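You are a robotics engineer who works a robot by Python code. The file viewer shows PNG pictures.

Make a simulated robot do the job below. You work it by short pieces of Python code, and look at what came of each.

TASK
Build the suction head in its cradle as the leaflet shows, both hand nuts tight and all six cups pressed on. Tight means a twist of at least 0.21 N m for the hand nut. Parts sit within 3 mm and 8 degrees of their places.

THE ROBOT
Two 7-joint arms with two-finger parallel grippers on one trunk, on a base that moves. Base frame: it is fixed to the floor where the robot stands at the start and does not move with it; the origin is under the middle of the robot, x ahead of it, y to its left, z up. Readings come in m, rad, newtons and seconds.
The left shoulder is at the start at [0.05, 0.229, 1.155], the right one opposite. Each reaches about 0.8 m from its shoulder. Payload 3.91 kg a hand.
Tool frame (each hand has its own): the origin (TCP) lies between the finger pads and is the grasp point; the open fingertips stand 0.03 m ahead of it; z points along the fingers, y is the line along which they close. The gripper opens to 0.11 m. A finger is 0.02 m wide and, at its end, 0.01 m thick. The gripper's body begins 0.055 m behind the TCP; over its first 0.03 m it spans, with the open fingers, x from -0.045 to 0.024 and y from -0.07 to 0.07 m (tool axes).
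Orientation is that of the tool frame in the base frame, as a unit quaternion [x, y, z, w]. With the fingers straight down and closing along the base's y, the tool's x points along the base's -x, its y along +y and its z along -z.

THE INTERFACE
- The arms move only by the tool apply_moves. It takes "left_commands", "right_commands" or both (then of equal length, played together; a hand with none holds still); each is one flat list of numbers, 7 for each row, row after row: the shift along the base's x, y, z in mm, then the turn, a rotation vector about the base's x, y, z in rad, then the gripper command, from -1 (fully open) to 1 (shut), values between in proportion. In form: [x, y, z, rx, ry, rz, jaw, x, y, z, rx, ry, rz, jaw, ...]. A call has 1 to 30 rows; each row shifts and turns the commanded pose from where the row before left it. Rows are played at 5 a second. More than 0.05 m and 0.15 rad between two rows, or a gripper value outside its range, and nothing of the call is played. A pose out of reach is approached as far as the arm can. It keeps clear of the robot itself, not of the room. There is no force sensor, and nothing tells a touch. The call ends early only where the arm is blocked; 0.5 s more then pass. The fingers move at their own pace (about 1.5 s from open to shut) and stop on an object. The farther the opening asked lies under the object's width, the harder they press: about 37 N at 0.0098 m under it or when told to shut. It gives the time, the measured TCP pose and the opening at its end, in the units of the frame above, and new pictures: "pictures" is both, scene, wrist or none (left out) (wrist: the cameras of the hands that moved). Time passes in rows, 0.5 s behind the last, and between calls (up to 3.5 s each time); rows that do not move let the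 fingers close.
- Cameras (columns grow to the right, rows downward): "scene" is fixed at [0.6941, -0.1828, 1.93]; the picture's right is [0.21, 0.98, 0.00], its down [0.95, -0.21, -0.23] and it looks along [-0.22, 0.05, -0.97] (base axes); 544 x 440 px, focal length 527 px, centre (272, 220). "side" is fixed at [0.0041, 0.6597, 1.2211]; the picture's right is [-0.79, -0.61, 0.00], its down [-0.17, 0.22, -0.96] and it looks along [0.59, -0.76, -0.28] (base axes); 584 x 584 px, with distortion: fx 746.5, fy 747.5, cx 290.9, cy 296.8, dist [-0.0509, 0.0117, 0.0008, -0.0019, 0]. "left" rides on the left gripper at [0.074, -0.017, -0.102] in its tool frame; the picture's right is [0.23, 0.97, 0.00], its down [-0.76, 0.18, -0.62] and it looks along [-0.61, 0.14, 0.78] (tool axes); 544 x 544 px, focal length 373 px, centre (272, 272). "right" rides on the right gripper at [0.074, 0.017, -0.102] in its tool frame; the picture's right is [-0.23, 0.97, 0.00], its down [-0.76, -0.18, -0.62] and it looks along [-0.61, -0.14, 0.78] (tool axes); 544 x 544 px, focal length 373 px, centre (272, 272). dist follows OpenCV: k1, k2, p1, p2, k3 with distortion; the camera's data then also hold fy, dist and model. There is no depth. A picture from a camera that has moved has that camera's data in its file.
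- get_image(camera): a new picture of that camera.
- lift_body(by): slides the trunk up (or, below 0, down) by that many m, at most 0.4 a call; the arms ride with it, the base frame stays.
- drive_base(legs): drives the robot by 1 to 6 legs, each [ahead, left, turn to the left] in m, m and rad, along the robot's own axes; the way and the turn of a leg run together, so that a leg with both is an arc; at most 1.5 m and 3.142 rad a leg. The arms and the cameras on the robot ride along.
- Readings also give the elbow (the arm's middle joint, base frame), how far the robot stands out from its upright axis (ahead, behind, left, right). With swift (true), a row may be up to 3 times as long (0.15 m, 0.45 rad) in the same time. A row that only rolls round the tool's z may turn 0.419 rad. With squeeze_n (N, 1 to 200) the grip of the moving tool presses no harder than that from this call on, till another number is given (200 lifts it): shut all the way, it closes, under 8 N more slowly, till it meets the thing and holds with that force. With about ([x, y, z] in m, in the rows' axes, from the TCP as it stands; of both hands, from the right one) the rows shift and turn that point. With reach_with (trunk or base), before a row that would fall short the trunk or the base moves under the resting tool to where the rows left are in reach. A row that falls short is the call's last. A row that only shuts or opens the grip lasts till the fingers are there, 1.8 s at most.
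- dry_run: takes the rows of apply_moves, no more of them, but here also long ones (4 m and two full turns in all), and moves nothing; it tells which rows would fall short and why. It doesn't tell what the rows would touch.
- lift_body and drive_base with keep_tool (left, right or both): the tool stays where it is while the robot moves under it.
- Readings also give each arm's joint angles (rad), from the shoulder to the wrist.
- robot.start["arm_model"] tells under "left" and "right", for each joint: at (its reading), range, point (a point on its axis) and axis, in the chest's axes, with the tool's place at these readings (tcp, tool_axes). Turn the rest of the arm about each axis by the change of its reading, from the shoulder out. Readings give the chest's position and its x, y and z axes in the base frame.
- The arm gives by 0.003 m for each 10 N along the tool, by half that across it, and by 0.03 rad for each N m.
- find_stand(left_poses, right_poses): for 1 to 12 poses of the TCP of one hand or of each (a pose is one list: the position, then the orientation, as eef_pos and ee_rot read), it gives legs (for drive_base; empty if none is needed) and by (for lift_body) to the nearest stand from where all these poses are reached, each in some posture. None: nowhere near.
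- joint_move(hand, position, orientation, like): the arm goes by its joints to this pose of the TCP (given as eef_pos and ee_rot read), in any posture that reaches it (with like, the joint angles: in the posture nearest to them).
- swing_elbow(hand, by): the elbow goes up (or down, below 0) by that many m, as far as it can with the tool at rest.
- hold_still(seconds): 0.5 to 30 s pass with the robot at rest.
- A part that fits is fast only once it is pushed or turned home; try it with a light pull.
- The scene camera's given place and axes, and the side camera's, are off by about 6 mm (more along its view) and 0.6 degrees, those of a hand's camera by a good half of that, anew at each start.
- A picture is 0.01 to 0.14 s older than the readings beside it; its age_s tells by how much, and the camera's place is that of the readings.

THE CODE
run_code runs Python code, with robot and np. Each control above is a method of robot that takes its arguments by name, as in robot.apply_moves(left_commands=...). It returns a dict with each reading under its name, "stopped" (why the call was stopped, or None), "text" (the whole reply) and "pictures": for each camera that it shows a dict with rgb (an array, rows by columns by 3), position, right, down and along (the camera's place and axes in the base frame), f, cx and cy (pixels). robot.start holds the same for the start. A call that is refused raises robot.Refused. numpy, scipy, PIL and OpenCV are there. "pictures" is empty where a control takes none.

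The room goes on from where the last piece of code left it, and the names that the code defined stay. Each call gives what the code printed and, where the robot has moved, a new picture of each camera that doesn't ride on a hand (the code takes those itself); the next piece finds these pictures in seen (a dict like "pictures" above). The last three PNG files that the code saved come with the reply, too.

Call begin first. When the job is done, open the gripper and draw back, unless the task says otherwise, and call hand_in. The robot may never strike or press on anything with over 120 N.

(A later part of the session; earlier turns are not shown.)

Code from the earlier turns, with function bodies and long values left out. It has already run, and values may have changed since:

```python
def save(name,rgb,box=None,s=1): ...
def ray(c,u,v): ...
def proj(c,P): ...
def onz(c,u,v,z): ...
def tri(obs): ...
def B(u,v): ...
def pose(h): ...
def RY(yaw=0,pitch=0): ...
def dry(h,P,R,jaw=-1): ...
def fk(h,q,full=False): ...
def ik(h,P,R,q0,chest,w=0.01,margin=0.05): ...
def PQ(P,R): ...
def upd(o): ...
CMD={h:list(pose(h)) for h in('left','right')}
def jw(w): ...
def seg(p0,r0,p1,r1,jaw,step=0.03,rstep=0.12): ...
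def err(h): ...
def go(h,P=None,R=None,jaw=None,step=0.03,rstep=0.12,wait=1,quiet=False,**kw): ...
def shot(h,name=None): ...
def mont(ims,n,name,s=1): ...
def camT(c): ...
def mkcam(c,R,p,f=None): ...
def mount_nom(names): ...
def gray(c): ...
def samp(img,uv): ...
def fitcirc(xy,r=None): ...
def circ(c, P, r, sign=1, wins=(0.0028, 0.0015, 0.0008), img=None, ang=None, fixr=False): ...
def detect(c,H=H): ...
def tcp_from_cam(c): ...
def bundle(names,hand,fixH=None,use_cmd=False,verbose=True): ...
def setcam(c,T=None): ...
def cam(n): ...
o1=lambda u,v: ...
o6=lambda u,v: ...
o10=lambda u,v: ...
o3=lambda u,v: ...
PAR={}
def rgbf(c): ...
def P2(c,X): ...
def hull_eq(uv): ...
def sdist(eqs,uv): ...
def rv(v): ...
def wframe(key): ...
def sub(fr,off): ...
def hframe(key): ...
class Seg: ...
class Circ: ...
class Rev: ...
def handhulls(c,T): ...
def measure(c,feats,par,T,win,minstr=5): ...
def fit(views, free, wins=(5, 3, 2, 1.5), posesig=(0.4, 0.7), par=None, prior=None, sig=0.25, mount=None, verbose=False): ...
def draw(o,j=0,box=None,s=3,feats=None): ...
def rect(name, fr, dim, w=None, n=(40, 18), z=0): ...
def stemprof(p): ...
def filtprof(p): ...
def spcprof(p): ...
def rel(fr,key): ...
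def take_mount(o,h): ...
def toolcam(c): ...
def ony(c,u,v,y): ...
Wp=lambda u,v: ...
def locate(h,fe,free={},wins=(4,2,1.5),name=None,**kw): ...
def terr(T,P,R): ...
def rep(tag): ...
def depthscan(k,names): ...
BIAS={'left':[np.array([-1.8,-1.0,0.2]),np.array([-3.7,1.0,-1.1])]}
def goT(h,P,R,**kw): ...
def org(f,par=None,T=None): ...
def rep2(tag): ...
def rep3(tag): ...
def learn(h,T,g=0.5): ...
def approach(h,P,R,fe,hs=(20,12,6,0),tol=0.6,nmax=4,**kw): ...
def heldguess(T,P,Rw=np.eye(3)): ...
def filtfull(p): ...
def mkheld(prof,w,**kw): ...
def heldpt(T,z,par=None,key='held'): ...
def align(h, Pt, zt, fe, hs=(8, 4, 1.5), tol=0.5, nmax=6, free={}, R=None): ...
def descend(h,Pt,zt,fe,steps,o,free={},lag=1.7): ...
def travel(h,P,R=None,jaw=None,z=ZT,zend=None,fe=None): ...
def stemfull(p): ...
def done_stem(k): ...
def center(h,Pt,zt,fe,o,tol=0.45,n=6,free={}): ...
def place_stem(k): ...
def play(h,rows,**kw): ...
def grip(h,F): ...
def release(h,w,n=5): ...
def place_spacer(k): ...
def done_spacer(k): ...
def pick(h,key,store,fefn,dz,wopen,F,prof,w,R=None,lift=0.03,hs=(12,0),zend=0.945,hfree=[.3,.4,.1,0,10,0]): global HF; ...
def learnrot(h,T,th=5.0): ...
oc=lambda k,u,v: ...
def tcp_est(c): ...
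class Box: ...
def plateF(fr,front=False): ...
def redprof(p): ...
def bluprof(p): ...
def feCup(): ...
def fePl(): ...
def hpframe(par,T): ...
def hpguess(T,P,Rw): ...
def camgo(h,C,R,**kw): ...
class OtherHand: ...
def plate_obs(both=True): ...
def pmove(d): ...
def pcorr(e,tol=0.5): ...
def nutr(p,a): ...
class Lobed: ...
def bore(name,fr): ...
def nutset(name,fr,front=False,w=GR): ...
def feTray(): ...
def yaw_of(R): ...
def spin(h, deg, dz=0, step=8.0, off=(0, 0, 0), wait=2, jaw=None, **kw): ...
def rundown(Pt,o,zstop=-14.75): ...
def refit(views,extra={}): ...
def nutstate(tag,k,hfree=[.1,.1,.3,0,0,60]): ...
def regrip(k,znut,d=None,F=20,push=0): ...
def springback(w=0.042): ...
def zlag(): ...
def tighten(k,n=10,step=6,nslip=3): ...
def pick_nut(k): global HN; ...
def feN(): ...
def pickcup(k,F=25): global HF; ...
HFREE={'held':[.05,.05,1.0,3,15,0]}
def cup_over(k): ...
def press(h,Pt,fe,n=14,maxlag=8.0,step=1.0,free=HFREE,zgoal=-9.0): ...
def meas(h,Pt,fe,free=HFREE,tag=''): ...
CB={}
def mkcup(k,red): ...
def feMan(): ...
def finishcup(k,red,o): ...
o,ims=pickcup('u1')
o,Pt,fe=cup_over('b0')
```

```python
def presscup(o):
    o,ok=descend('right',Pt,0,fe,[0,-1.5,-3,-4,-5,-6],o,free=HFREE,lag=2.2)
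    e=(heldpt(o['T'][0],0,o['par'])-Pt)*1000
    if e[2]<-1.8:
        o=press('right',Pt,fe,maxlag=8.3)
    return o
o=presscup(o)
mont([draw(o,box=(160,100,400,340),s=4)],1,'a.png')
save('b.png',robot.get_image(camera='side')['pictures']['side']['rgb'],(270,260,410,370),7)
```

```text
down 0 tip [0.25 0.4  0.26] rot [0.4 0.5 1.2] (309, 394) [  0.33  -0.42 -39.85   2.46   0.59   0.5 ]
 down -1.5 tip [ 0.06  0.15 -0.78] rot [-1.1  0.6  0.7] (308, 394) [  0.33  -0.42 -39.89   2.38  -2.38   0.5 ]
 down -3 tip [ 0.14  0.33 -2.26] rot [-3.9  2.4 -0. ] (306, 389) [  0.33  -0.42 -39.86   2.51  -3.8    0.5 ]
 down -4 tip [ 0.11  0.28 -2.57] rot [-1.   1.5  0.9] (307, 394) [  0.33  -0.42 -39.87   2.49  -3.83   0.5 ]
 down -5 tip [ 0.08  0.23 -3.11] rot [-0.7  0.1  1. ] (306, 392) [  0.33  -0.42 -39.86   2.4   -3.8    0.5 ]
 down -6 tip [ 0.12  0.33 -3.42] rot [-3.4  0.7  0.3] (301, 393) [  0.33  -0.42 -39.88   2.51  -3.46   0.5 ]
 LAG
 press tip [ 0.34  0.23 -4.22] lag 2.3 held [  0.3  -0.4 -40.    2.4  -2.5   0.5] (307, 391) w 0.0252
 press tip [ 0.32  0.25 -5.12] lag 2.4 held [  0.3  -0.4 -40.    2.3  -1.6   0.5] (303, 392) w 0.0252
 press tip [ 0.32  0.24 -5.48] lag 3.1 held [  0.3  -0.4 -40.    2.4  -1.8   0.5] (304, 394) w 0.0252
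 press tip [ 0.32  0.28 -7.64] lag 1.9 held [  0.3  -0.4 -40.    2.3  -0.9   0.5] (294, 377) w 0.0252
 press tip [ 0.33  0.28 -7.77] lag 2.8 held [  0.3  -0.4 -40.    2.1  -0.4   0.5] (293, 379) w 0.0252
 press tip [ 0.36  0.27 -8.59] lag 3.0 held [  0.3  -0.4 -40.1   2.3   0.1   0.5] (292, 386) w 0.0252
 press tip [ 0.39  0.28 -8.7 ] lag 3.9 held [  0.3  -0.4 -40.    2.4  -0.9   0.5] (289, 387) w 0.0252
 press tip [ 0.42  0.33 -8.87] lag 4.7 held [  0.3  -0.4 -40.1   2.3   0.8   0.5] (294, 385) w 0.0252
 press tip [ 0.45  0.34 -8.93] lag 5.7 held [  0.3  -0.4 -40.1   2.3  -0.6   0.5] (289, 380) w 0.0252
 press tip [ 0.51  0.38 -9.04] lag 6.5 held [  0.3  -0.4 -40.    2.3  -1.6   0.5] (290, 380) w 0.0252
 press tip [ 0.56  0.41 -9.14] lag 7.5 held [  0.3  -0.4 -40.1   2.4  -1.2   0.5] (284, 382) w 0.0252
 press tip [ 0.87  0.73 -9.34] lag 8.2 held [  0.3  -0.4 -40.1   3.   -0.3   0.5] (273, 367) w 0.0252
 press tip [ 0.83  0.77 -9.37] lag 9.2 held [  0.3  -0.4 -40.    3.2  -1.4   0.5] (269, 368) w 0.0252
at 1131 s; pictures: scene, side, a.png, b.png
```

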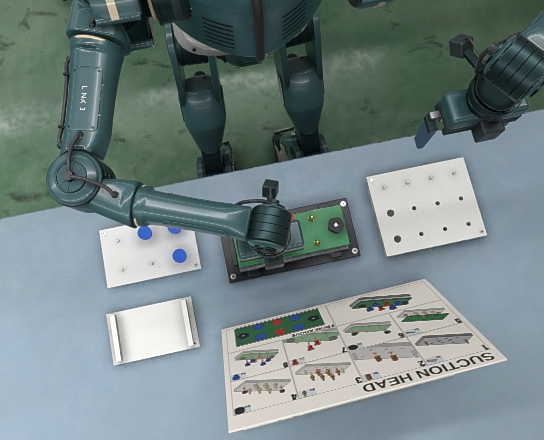

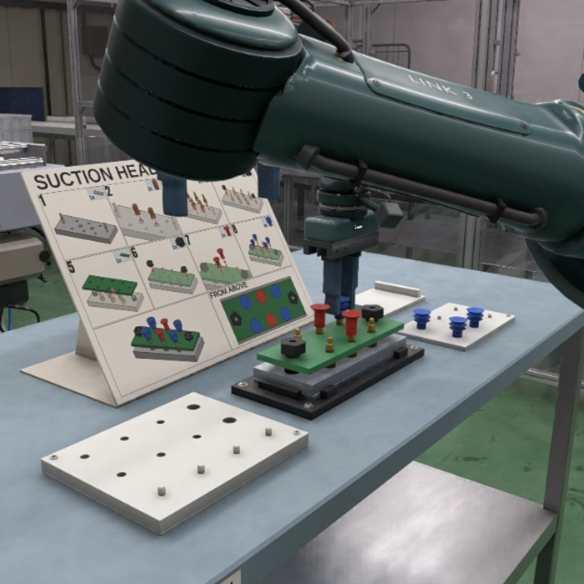

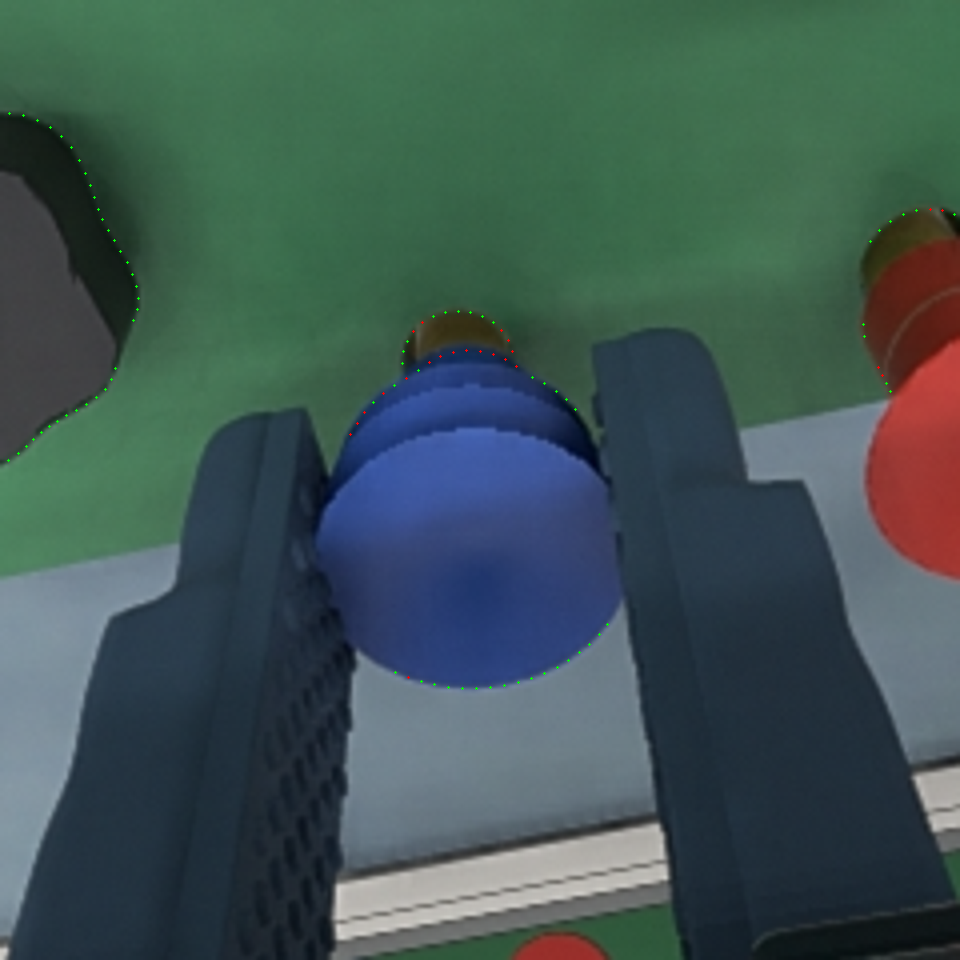

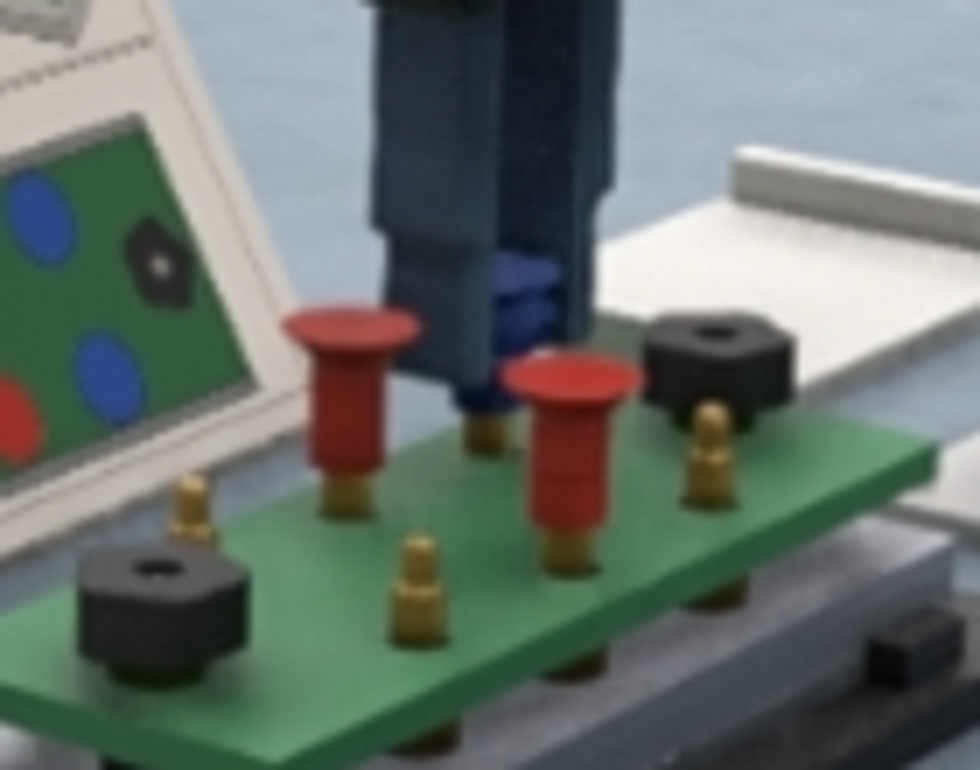

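```python
o=finishcup('b0',False,o);i0=draw(o,box=(190,110,370,310),s=3)
o,ims=pickcup('u3')
o,Pt,fe=cup_over('b2')
mont([i0,draw(o,box=(190,130,370,330),s=3)],2,'a.png')
```

```text
unloaded tip [ 0.74  0.64 -9.23] lag 2.2 held [  0.3  -0.4 -39.9   3.4  -4.2   0.5] (284, 376) w 0.0252
opened 0.0363
b1 [24.48 -0.14 29.9   1.27  0.77  0.  ] [0.22 0.14 0.4 ]
a1 [-25.04   0.19  30.43  11.2    4.7    0.  ] [0.31 0.35 0.41]
b0 [ 25.04 -47.33  29.46   1.47  -4.12   0.  ] [0.24 0.19 0.3 ]
[(368, 411)] [-0.78 -1.15  1.17]
travel bias [-0.72 -0.6   0.5 ] [0. 0. 0.] (240, 241) [-0.9  0.9 -0.7  0.4 -0.7 -0.1]
 dz 22 err [-0.69  1.55 -0.81] [ 1.3  2.7 -0.3] (233, 233)
 dz 10 err [-0.45  0.4   0.98] [ 0.3  1.6 -0. ] (213, 217)
 dz 0 err [-0.41  0.31  0.3 ] [0.7 2.4 0.1] (195, 202)
width 0.0255
in tray [29.88 60.44  0.01  0.63  5.72  0.  ]
guess [  0.28  -0.4  -40.26   0.34   3.1    0.61]
held [  0.21  -0.29 -40.25   5.63   9.16   0.61] [0.09 0.1  0.09 6.29 5.78 0.  ] width 0.0255
travel bias [-0.96 -0.32  1.22] [0. 0. 0.] (463, 562) [-0.1 -0.6  0.4  0.1 -0.9 -1.7]
held [  0.18  -0.28 -40.22   6.35  10.31   0.61]
 hover 9 tip [-0.19  0.58  8.28] rot [ 0.8  2.9 -0.9] (429, 531) 
 hover 4 tip [-0.32  0.69  4.28] rot [ 1.1  2.6 -1. ] (398, 512) 
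 hover 1.5 tip [ 0.49 -0.48  1.27] rot [ 1.4  2.7 -0.7] (399, 490) 
 hover 1.5 tip [ 0.46 -0.54  1.26] rot [ 1.2  2.8 -0.8] (398, 492) 
 hover 1.5 tip [-0.31  0.66  1.24] rot [ 0.9  2.6 -1.1] (391, 491) 
 hover 1.5 tip [0.1  0.62 1.64] rot [ 1.1  2.6 -0.7] (398, 494) 
 hover 1.5 tip [0.58 0.3  1.83] rot [ 1.6  2.2 -0.6] (393, 493) 
 hover 1.5 tip [0.61 0.17 1.67] rot [ 1.7  2.4 -0.8] (401, 492) 
 hover 1.5 tip [0.64 0.14 1.69] rot [ 1.8  2.4 -0.9] (398, 494) 
 not within tol
at 1156 s; pictures: scene, side, a.png
```

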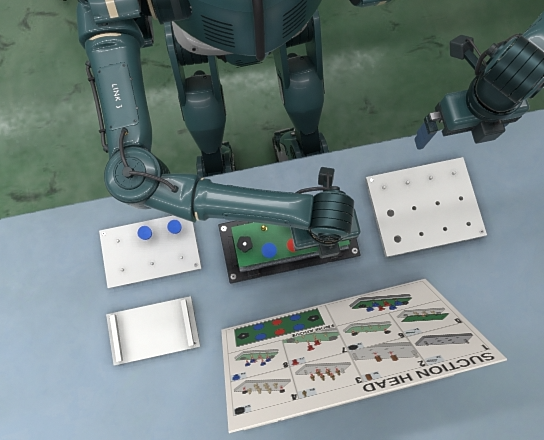

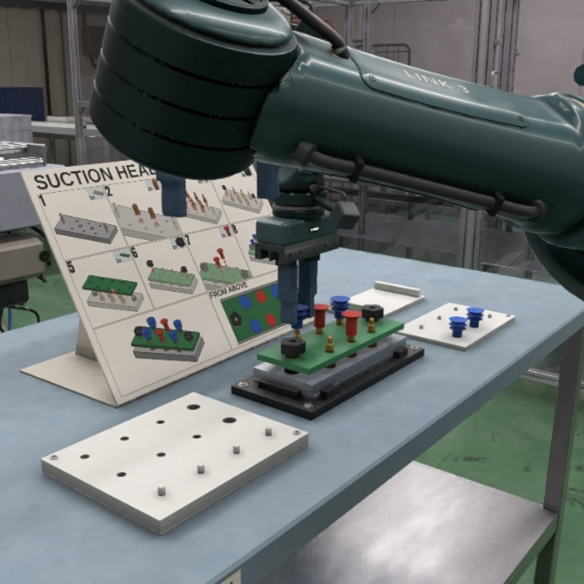

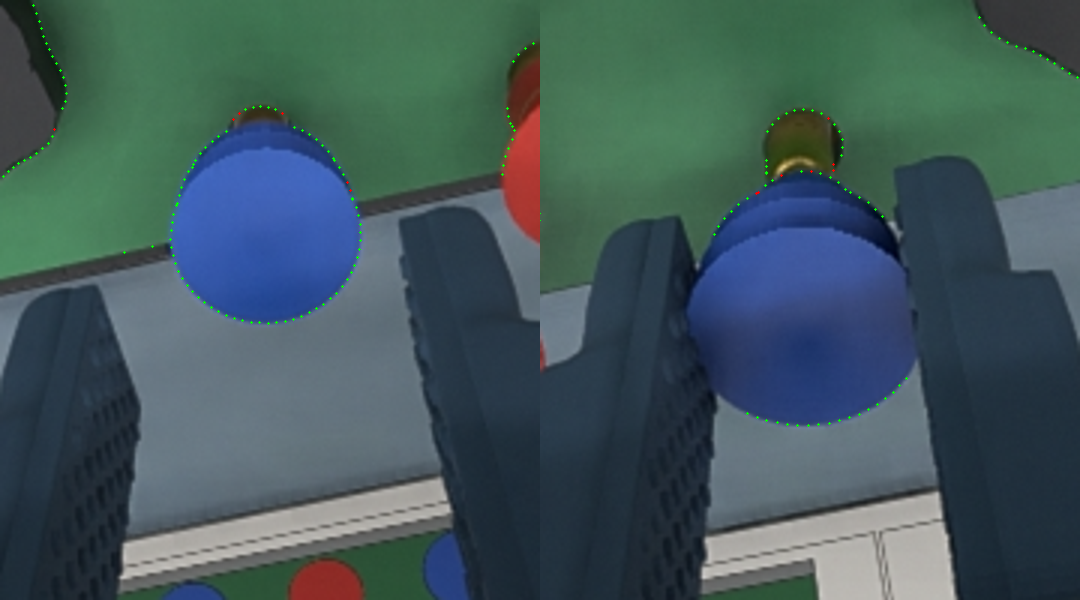

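```python
go('right',CMD['right'][0]+[-0.001,0,0],wait=2,quiet=True);o=meas('right',Pt,fe)
if np.hypot(*o['e'][:2])<0.8:
    o=presscup(o)
mont([draw(o,box=(160,100,400,340),s=4)],1,'a.png')
save('b.png',robot.get_image(camera='side')['pictures']['side']['rgb'],(270,260,410,370),7)
```

```text
tip [-1.19 -0.79  1.91] lag 0.2 held [  0.2  -0.3 -40.    6.2   3.5   0.6] (415, 504) w 0.0255
at 1157 s; pictures: scene, side, a.png, b.png
```

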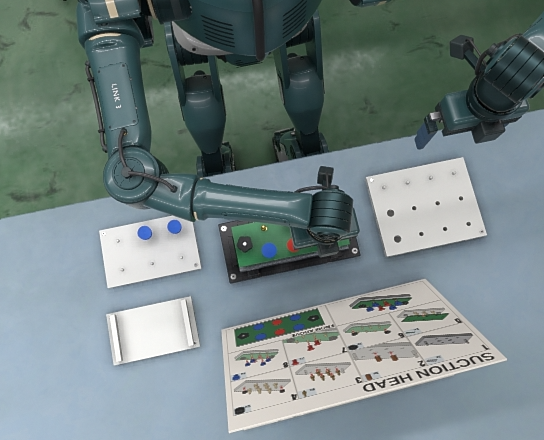

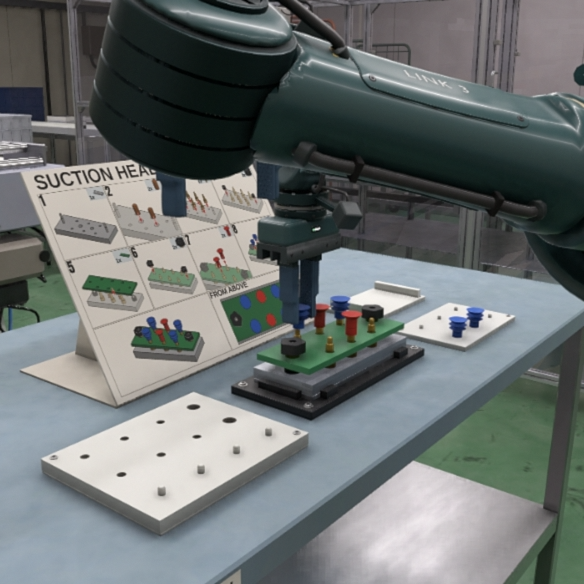

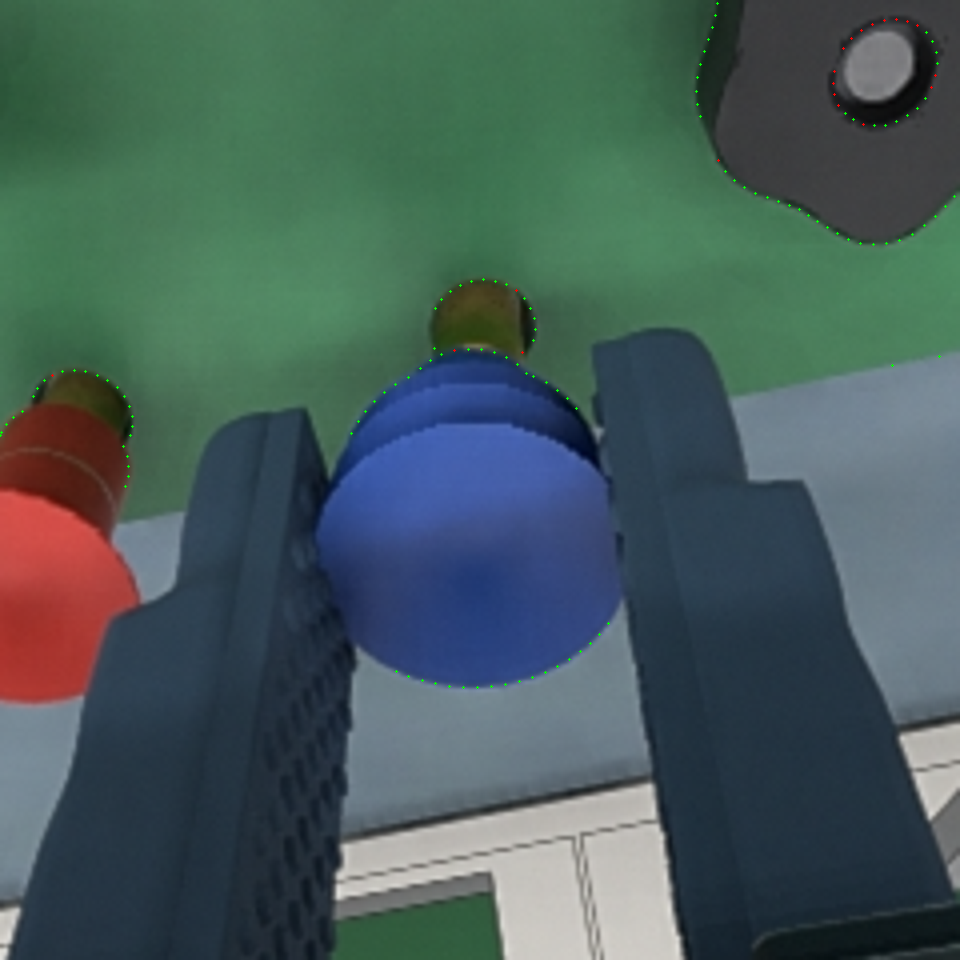

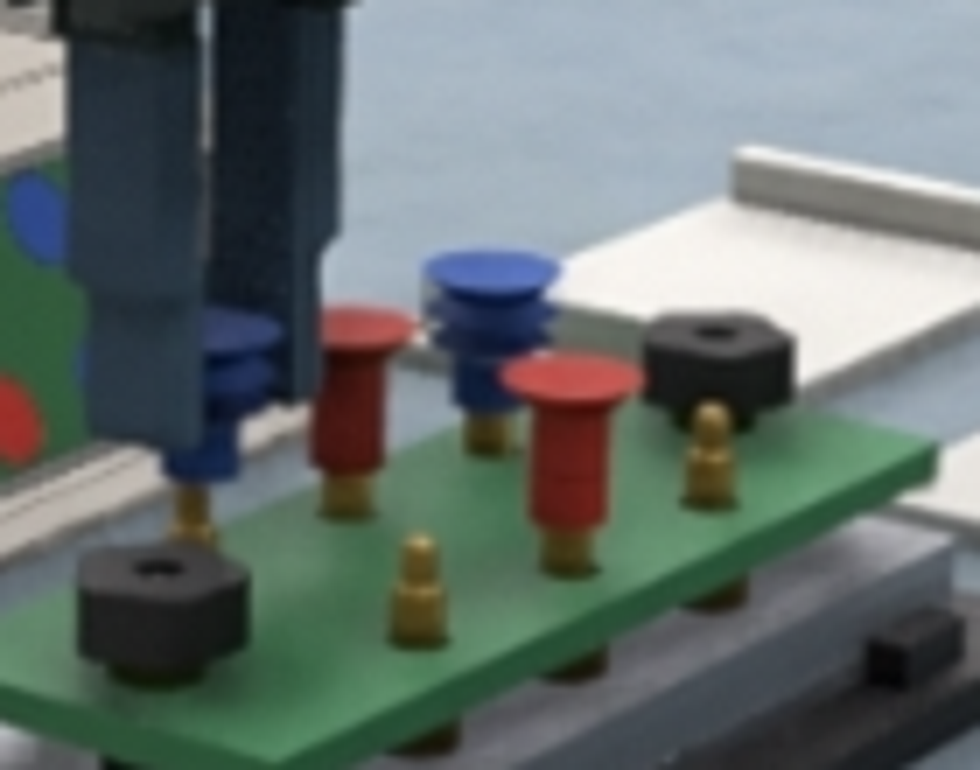

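```python
for d in ([0.5,0.5],[0.4,0.3],[0.3,0.0],[0,0]):
    e=o['e'];step=np.clip(-e[:2]*0.55,-0.6,0.6)
    go('right',CMD['right'][0]+[step[0]*1e-3,step[1]*1e-3,0],wait=2,quiet=True);o=meas('right',Pt,fe)
    if np.hypot(*o['e'][:2])<0.68: break
if np.hypot(*o['e'][:2])<0.72:
    o=presscup(o)
mont([draw(o,box=(160,100,400,340),s=4)],1,'a.png')
save('b.png',robot.get_image(camera='side')['pictures']['side']['rgb'],(270,260,410,370),7)
```

```text
tip [-1.17 -0.82  1.88] lag 0.1 held [  0.2  -0.3 -40.    6.1   3.    0.6] (418, 501) w 0.0255
 tip [-0.04 -0.03  2.85] lag 1.2 held [  0.2  -0.3 -40.1   6.2   5.3   0.6] (404, 499) w 0.0255
 down 0 tip [ 0.88 -0.11 -0.99] rot [ 1.3  2.8 -0.9] (376, 473) [  0.17  -0.26 -40.53   5.4    0.88   0.61]
 down -1.5 tip [ 0.89 -0.12 -1.66] rot [ 1.3  2.5 -1. ] (375, 468) [  0.17  -0.26 -40.51   5.51  -0.77   0.61]
 down -3 tip [ 0.85 -0.11 -2.88] rot [ 1.9  2.8 -0.7] (366, 469) [  0.17  -0.26 -40.52   5.47   0.12   0.61]
 down -4 tip [ 0.85 -0.08 -3.48] rot [ 1.6  1.3 -0.9] (375, 465) [  0.17  -0.26 -40.5    5.45  -0.53   0.61]
 down -5 tip [ 0.47 -0.19 -4.05] rot [ 5.2 -2.2 -1.2] (376, 473) [  0.17  -0.27 -40.4    5.66  -0.99   0.61]
 down -6 tip [ 0.1  -0.22 -4.22] rot [ 5.5 -2.5 -1.6] (380, 475) [  0.17  -0.27 -40.21   5.7   -2.15   0.61]
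 press tip [ 0.13 -0.14 -4.93] lag 3.4 held [  0.2  -0.3 -40.2   6.   -0.6   0.6] (378, 475) w 0.0255
 press tip [ 0.14 -0.1  -5.21] lag 4.0 held [  0.2  -0.3 -40.2   6.   -2.5   0.6] (382, 475) w 0.0255
 press tip [ 0.11 -0.08 -7.38] lag 2.9 held [  0.2  -0.3 -40.2   6.   -1.3   0.6] (363, 461) w 0.0255
 press tip [ 0.08 -0.07 -8.32] lag 3.0 held [  0.2  -0.3 -40.3   5.9   2.4   0.6] (361, 461) w 0.0255
 press tip [ 0.08 -0.06 -8.41] lag 3.9 held [  0.2  -0.3 -40.2   6.   -0.8   0.6] (356, 461) w 0.0255
 press tip [ 0.08 -0.04 -8.58] lag 4.7 held [  0.2  -0.3 -40.2   6.1  -0.9   0.6] (351, 462) w 0.0255
 press tip [ 0.09 -0.02 -8.75] lag 5.5 held [  0.2  -0.3 -40.2   6.1   0.5   0.6] (355, 461) w 0.0255
 press tip [ 0.09  0.   -8.79] lag 6.5 held [  0.2  -0.3 -40.2   6.1   0.1   0.6] (354, 462) w 0.0255
 press tip [ 0.13  0.03 -8.93] lag 7.4 held [  0.2  -0.3 -40.2   6.2   0.9   0.6] (353, 457) w 0.0255
 press tip [ 0.14  0.06 -8.97] lag 8.3 held [  0.2  -0.3 -40.2   6.1   0.1   0.6] (355, 461) w 0.0255
 press tip [ 0.15  0.09 -8.98] lag 9.3 held [  0.2  -0.3 -40.2   6.1   0.5   0.6] (357, 459) w 0.0255
at 1171 s; pictures: scene, side, a.png, b.png
```

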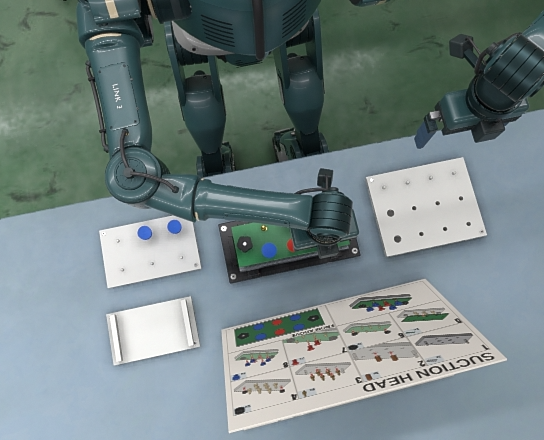

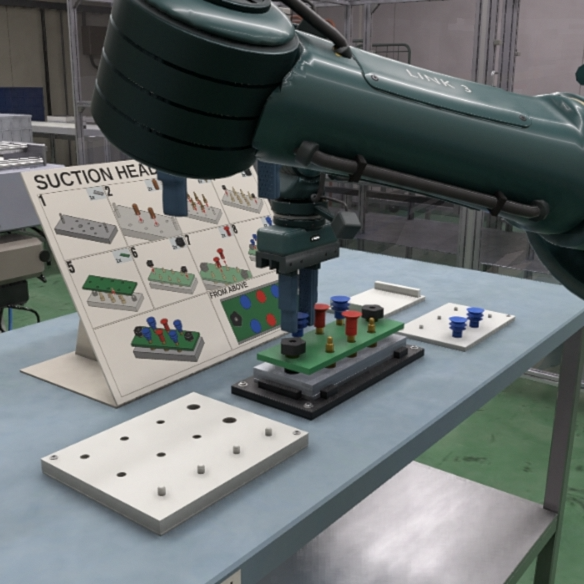

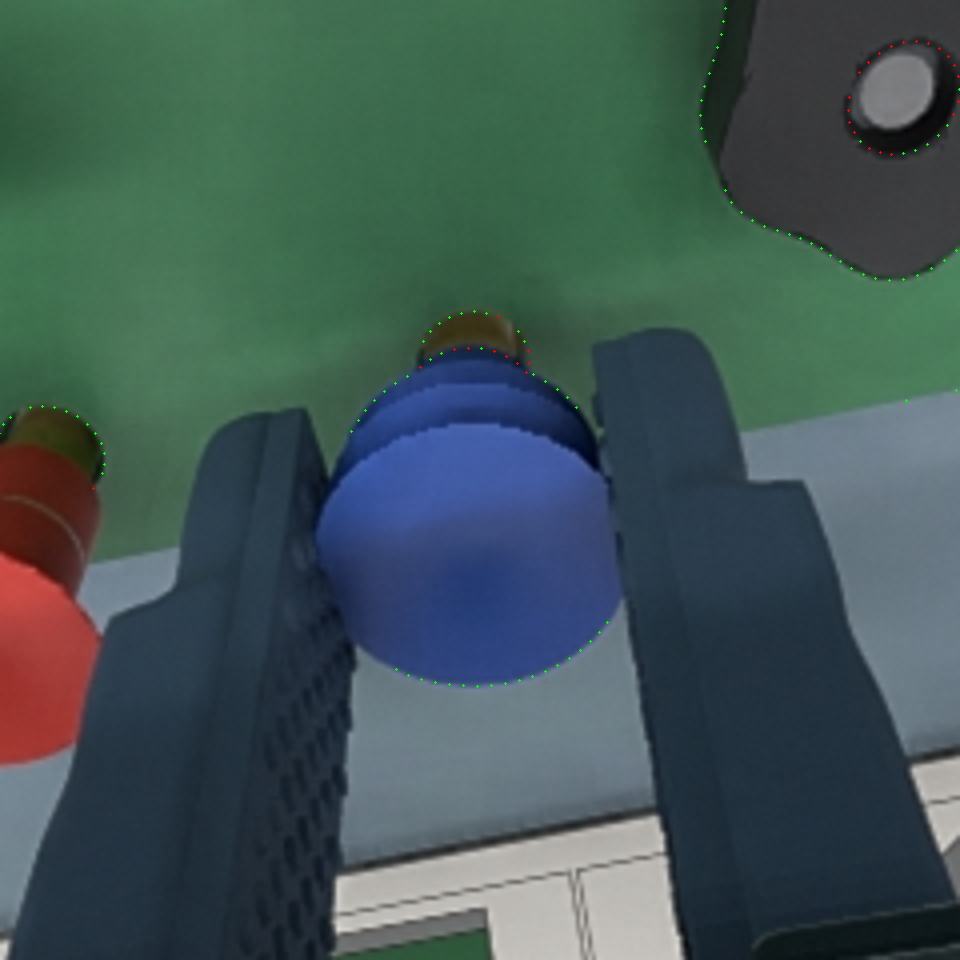

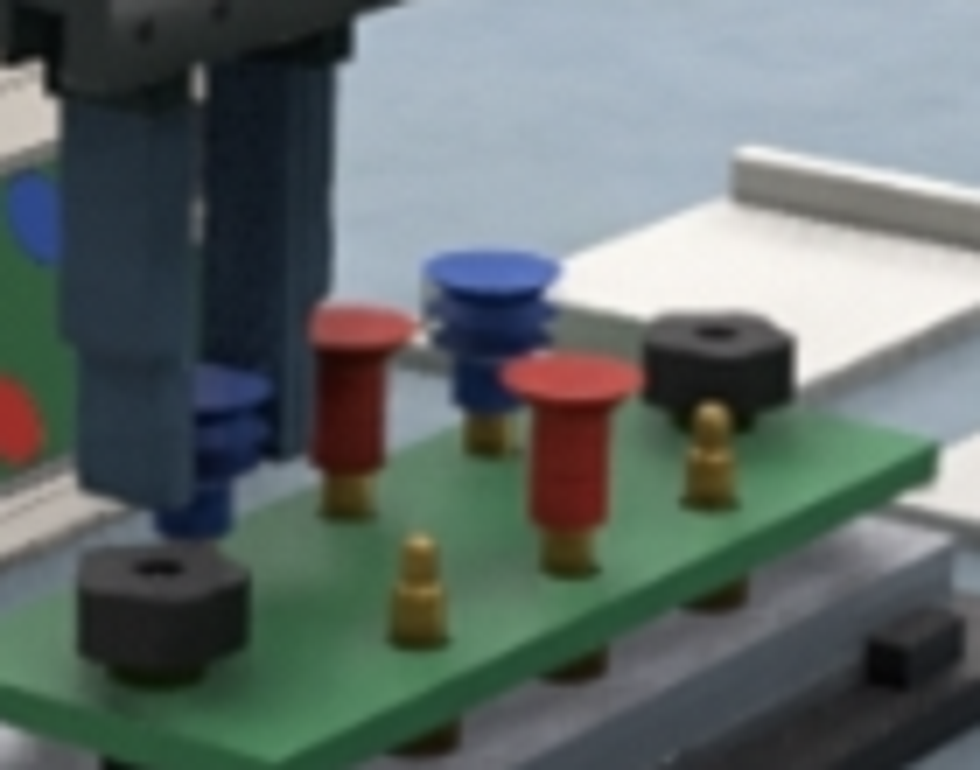

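```python
o=finishcup('b2',False,o);i0=draw(o,box=(190,110,370,310),s=3)
o,ims=pickcup('u0')
o,Pt,fe=cup_over('a0')
mont([i0,draw(o,box=(190,130,370,330),s=3)],2,'a.png')
save('b.png',robot.get_image(camera='side')['pictures']['side']['rgb'],(270,260,410,370),7)
```

```text
unloaded tip [ 0.06  0.03 -8.92] lag 2.3 held [  0.2  -0.3 -40.2   6.1   0.3   0.6] (354, 464) w 0.0255
opened 0.0365
b1 [24.74  0.19 29.29  7.9   1.77  0.  ] [0.23 0.21 0.53]
a1 [-25.     0.57  30.54  -5.33   2.7    0.  ] [0.11 0.22 0.26]
b0 [ 24.89 -47.15  29.61   4.89   2.36   0.  ] [0.16 0.24 0.26]
b2 [24.71 47.81 29.67 -0.79 -4.73  0.  ] [0.25 0.18 0.3 ]
[(520, 584)] [-0.88  0.8   1.6 ]
travel bias [-0.59  0.53 -0.23] [0. 0. 0.] (249, 249) [-0.1 -0.1 -0.3  0.6 -0.5 -0. ]
 dz 22 err [ 0.39 -0.71  0.26] [ 2.  -0.1  0.9] (238, 241)
 dz 10 err [0.67 0.12 0.21] [ 1.6 -0.9  0.9] (236, 237)
 dz 0 err [-0.25 -0.56 -0.34] [1.3 0.  0.7] (223, 236)
width 0.0256
in tray [-29.85  -0.59   0.01  -2.01   1.82   0.  ]
guess [  0.29  -0.64 -40.02  -3.36   2.71   0.23]
held [  0.28  -0.71 -40.01  -6.27   4.64   0.23] [0.09 0.1  0.09 6.23 5.55 0.  ] width 0.0256
travel bias [-1.17 -0.54  1.33] [0. 0. 0.] (388, 445) [ 0.1  0.8  0.2  0.  -0.3 -0.9]
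held [  0.22  -0.72 -39.98  -6.94   9.05   0.23]
 hover 9 tip [0.78 0.34 8.51] rot [ 2.6 -0.6  0.6] (349, 417) 
 hover 4 tip [0.74 0.39 4.44] rot [1.6 0.3 0.3] (358, 409) 
 hover 1.5 tip [0.75 0.36 1.55] rot [ 2.  -0.2  0.2] (351, 412) 
 hover 1.5 tip [0.74 0.41 1.64] rot [ 2.2 -0.3  0.2] (357, 413) 
 hover 1.5 tip [-0.25  0.7   1.58] rot [ 2.4 -0.6  0.8] (340, 411) 
 hover 1.5 tip [-0.2   0.59  1.61] rot [ 2.4 -0.   0.4] (354, 412) 
 hover 1.5 tip [-0.19  0.59  1.62] rot [ 2.4 -0.1  0.4] (351, 412) 
 hover 1.5 tip [-0.44 -0.38  1.65] rot [ 1.7 -0.3  0.3] (345, 410) 
 hover 1.5 tip [-0.42 -0.39  1.62] rot [ 1.8 -0.2  0.3] (346, 409) 
 not within tol
at 1196 s; pictures: scene, side, a.png, b.png
```

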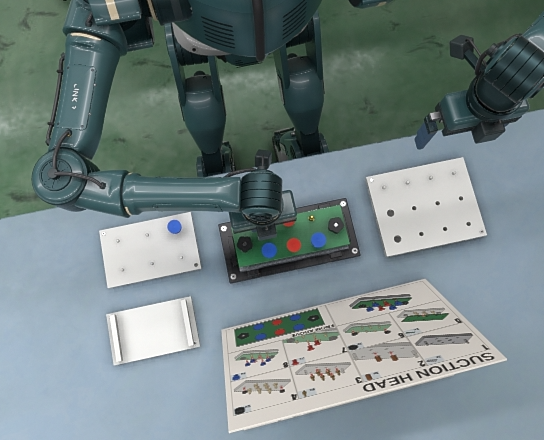

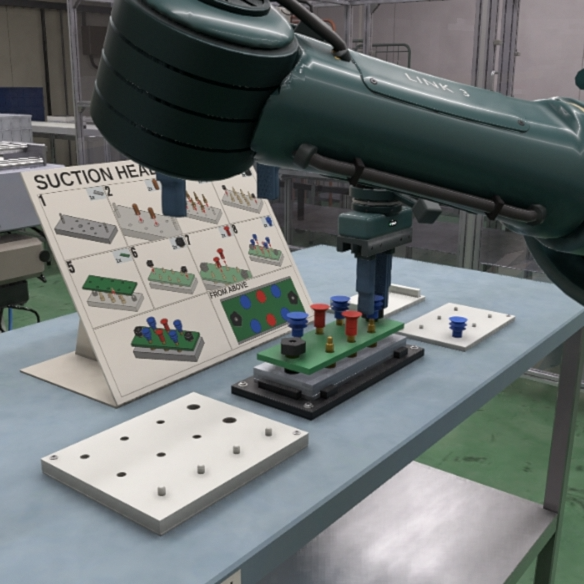

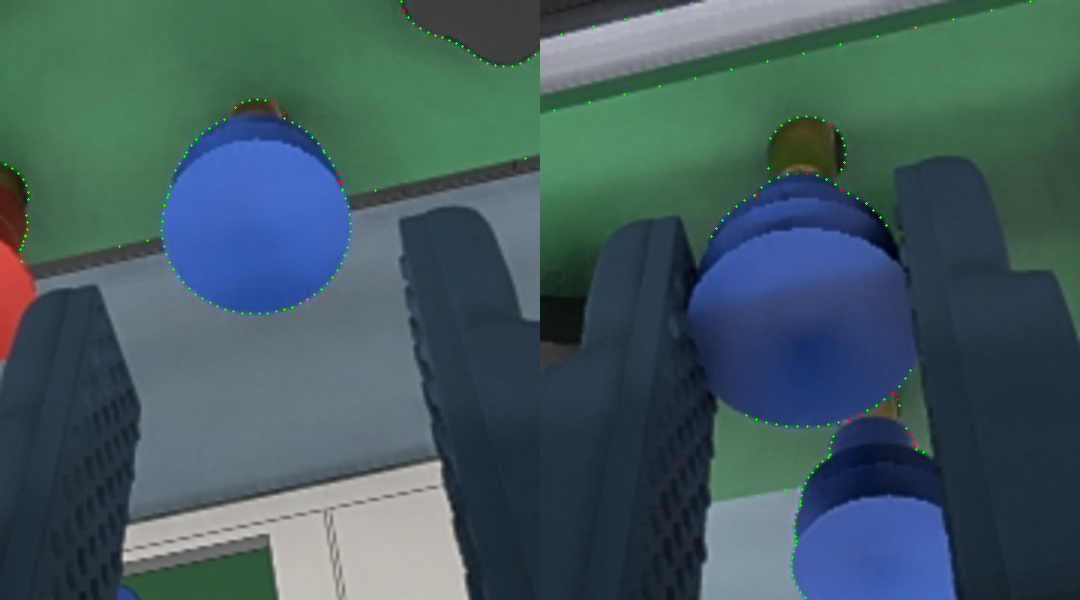

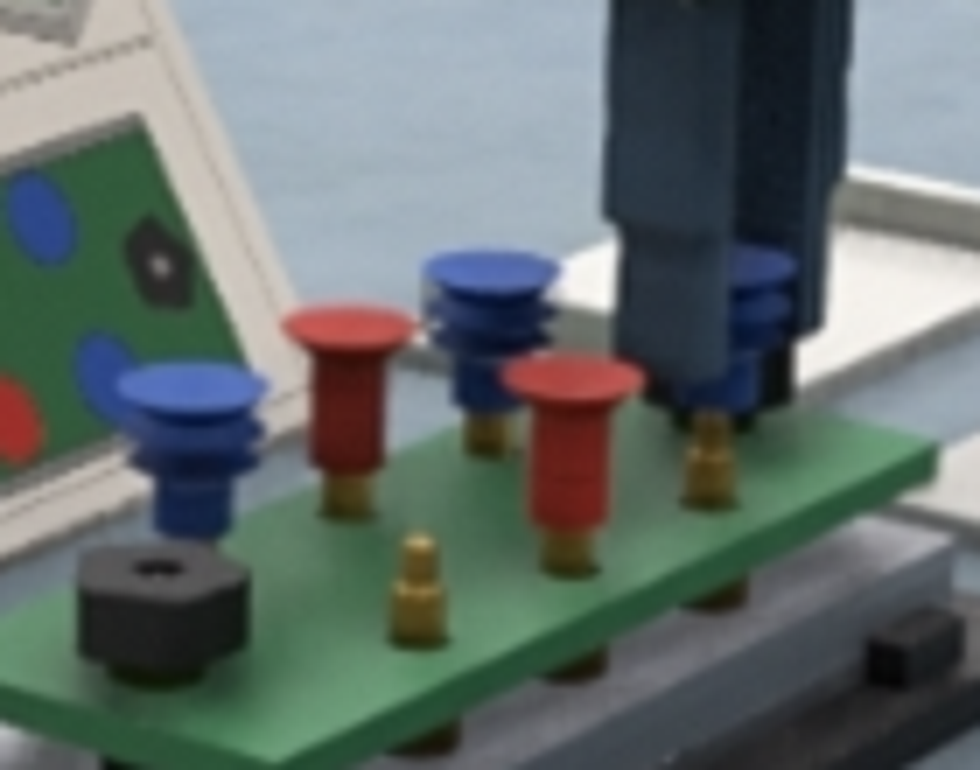

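```python
o=presscup(o)
mont([draw(o,box=(160,100,400,340),s=4)],1,'a.png')
save('b.png',robot.get_image(camera='side')['pictures']['side']['rgb'],(270,260,410,370),7)
```

```text
down 0 tip [-0.49 -0.3  -0.36] rot [1.2 0.2 0.2] (348, 406) [  0.21  -0.71 -39.82  -7.41   3.3    0.23]
 down -1.5 tip [-0.32  0.11 -0.97] rot [ 3.1 -0.2 -0. ] (349, 407) [  0.21  -0.71 -39.74  -7.61   3.65   0.23]
 down -3 tip [-0.24  0.07 -2.52] rot [ 2.6 -0.2  0.6] (335, 406) [  0.21  -0.71 -39.7   -7.53   2.86   0.23]
 down -4 tip [-0.28  0.14 -3.07] rot [ 1.8 -0.3 -0.2] (342, 405) [  0.21  -0.71 -39.72  -7.48   3.07   0.23]
 down -5 tip [-0.31  0.16 -3.18] rot [ 1.7 -0.3 -0.2] (346, 404) [  0.21  -0.71 -39.68  -7.66   2.41   0.23]
 down -6 tip [-0.34  0.17 -3.18] rot [ 1.7 -0.3 -0.2] (343, 404) [  0.21  -0.71 -39.7   -7.55   2.29   0.23]
 LAG
 press tip [-0.33  0.26 -3.96] lag 2.9 held [  0.2  -0.7 -39.7  -7.3   3.    0.2] (339, 396) w 0.0256
 press tip [-0.37  0.27 -4.3 ] lag 3.5 held [  0.2  -0.7 -39.7  -7.3   2.7   0.2] (325, 393) w 0.0256
 press tip [-0.36  0.28 -4.93] lag 3.9 held [  0.2  -0.7 -39.7  -7.4   2.8   0.2] (311, 384) w 0.0256
 press tip [-0.32  0.32 -5.29] lag 4.6 held [  0.2  -0.7 -39.7  -7.4   3.2   0.2] (317, 382) w 0.0256
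 press tip [-0.28  0.31 -7.52] lag 3.3 held [  0.2  -0.7 -39.7  -7.8   4.1   0.2] (309, 369) w 0.0256
 press tip [-0.3   0.35 -8.  ] lag 3.7 held [  0.2  -0.7 -39.6  -8.2   4.    0.2] (301, 366) w 0.0256
 press tip [-0.26  0.38 -8.06] lag 4.7 held [  0.2  -0.7 -39.6  -8.1   3.4   0.2] (302, 365) w 0.0256
 press tip [-0.21  0.43 -8.25] lag 5.5 held [  0.2  -0.7 -39.6  -8.2   3.9   0.2] (298, 364) w 0.0256
 press tip [-0.14  0.49 -8.4 ] lag 6.4 held [  0.2  -0.7 -39.6  -8.2   3.9   0.2] (299, 366) w 0.0256
 press tip [-0.06  0.54 -8.51] lag 7.3 held [  0.2  -0.7 -39.7  -8.2   2.9   0.2] (300, 365) w 0.0256
 press tip [-0.13  0.5  -8.58] lag 8.2 held [  0.2  -0.7 -39.7  -8.1   2.4   0.2] (303, 366) w 0.0256
 press tip [-0.19  0.49 -8.69] lag 9.1 held [  0.2  -0.7 -39.7  -8.2   3.4   0.2] (304, 367) w 0.0256
at 1209 s; pictures: scene, side, a.png, b.png
```

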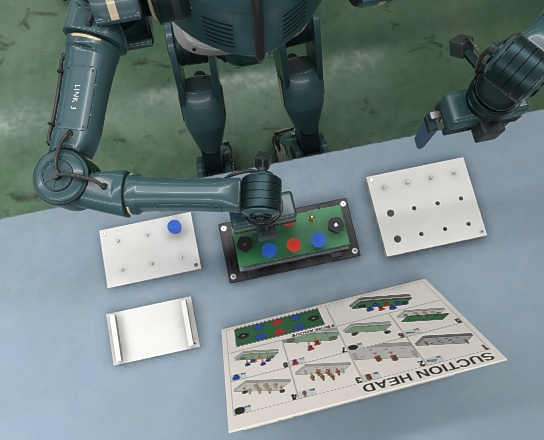

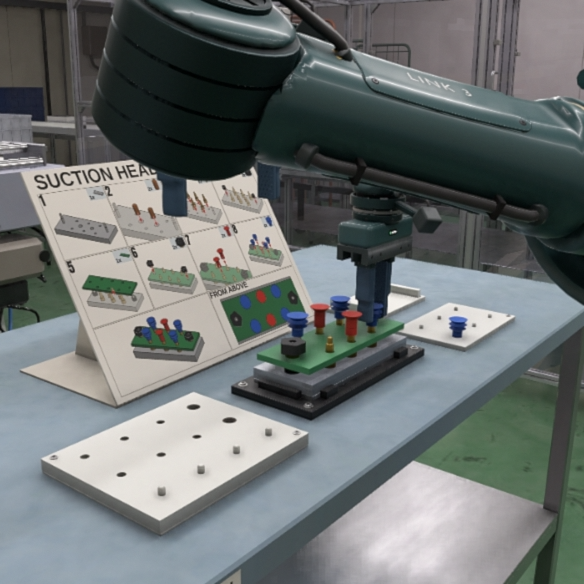

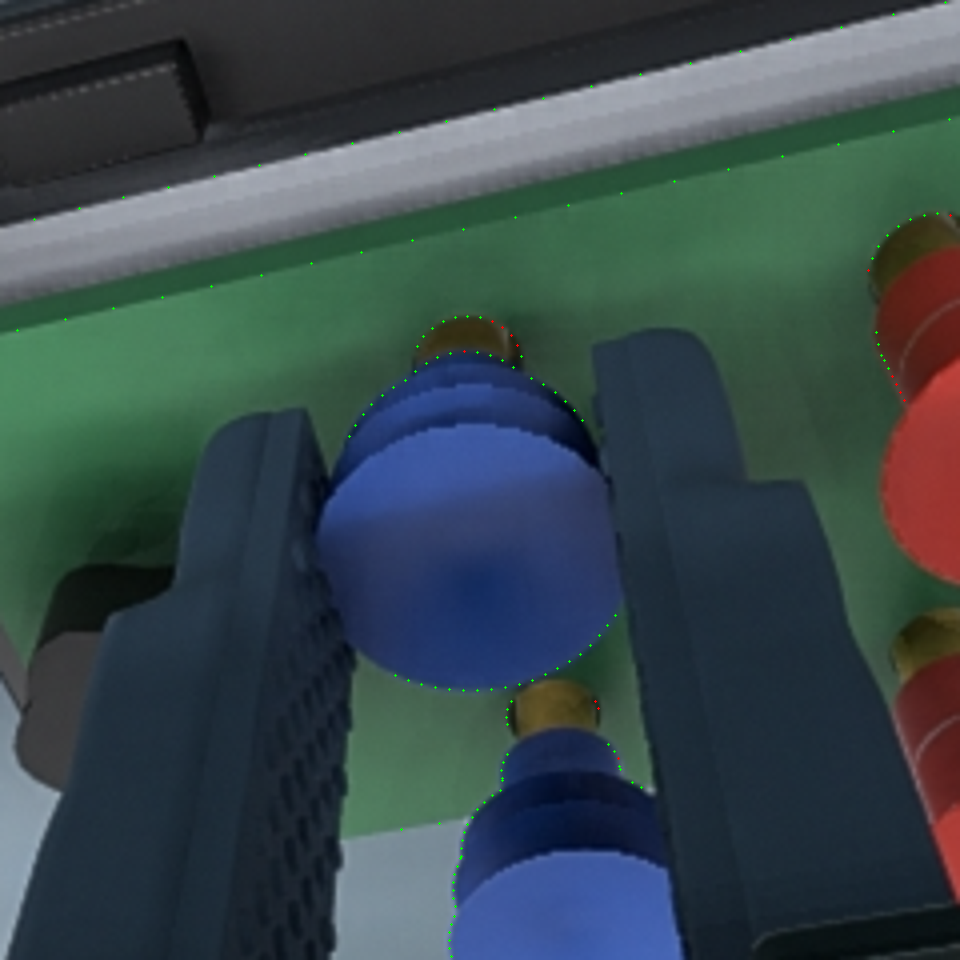

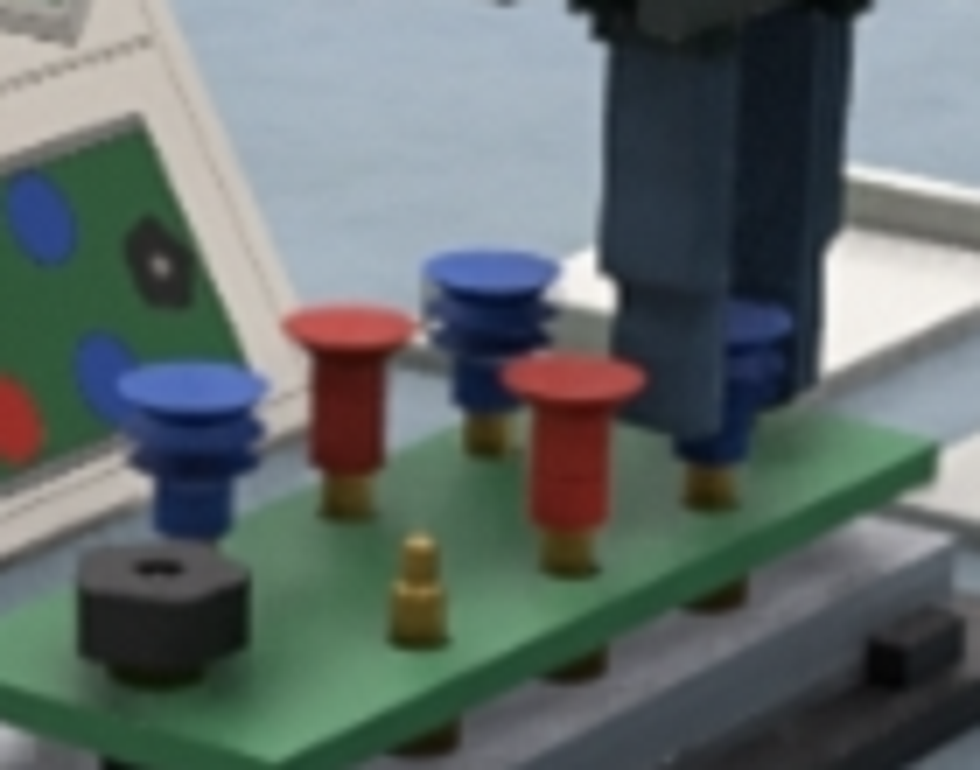

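```python
o=finishcup('a0',False,o);i0=draw(o,box=(190,110,370,310),s=3)
o,ims=pickcup('u2')
o,Pt,fe=cup_over('a2')
mont([i0,draw(o,box=(190,130,370,330),s=3)],2,'a.png')
save('b.png',robot.get_image(camera='side')['pictures']['side']['rgb'],(270,260,410,370),7)
```

```text
unloaded tip [-0.19  0.33 -8.61] lag 2.2 held [  0.2  -0.7 -39.7  -8.1   1.9   0.2] (302, 366) w 0.0256
opened 0.0363
b1 [24.71  0.05 29.47 -0.62 -2.11  0.  ] [0.5 0.5 1. ]
a1 [-25.4    0.    30.73   5.98  -4.14   0.  ] [0.21 0.13 0.33]
b0 [ 24.99 -47.43  29.24   0.39   2.17   0.  ] [0.27 0.13 0.28]
b2 [24.66 47.66 29.4   3.15 -0.63  0.  ] [0.24 0.18 0.26]
a0 [-25.4  -48.22  30.41  -5.25  -5.81   0.  ] [0.24 0.19 0.3 ]
[(461, 483)] [-0.62 -0.17  1.73]
travel bias [-1.39  0.84  1.31] [0. 0. 0.] (158, 158) [-0.1 -0.2 -0.2 -0.5 -0.4  0.8]
 dz 22 err [-0.35  0.06 -0.07] [-1.6 -4.7  1. ] (151, 151)
 dz 10 err [-0.42  0.23 -0.1 ] [-1.2 -6.1  0.4] (147, 147)
 dz 0 err [-0.54  0.01 -0.9 ] [-1.1 -4.4  0.1] (128, 131)
 dz 0 err [-0.34  0.09 -0.51] [-0.8 -5.   0.2] (134, 136)
width 0.0255
in tray [-29.59  59.71   0.01  -1.34   4.71   0.  ]
guess [ -0.28  -0.48 -39.61  -0.23   9.26   1.3 ]
held [ -0.32  -0.5  -39.59  -0.1   12.28   1.3 ] [0.09 0.1  0.09 6.1  5.57 0.  ] width 0.0255
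travel bias [-1.36  0.44  1.1 ] [0. 0. 0.] (504, 563) [ 0.2 -0.6 -0.4  0.3 -0.3 -0.1]
held [ -0.35  -0.47 -39.57  -0.98  16.86   1.3 ]
 hover 9 tip [-0.28  0.12  9.21] rot [-0.6 -5.2 -0.4] (466, 539) 
 hover 4 tip [ 0.5  -0.08  5.11] rot [-0.5 -4.  -0.2] (458, 530) 
 hover 1.5 tip [ 0.54 -0.12  1.81] rot [-0.9 -4.5 -0.3] (450, 529) 
 hover 1.5 tip [ 0.54 -0.14  1.9 ] rot [-0.7 -4.4 -0.4] (452, 529) 
 hover 1.5 tip [ 0.58 -0.13  0.86] rot [-0.7 -4.4 -0.3] (453, 530) 
 hover 1.5 tip [-0.46  0.04  1.75] rot [-1.1 -4.7 -0.7] (457, 528)
at 1232 s; pictures: scene, side, a.png, b.png
```

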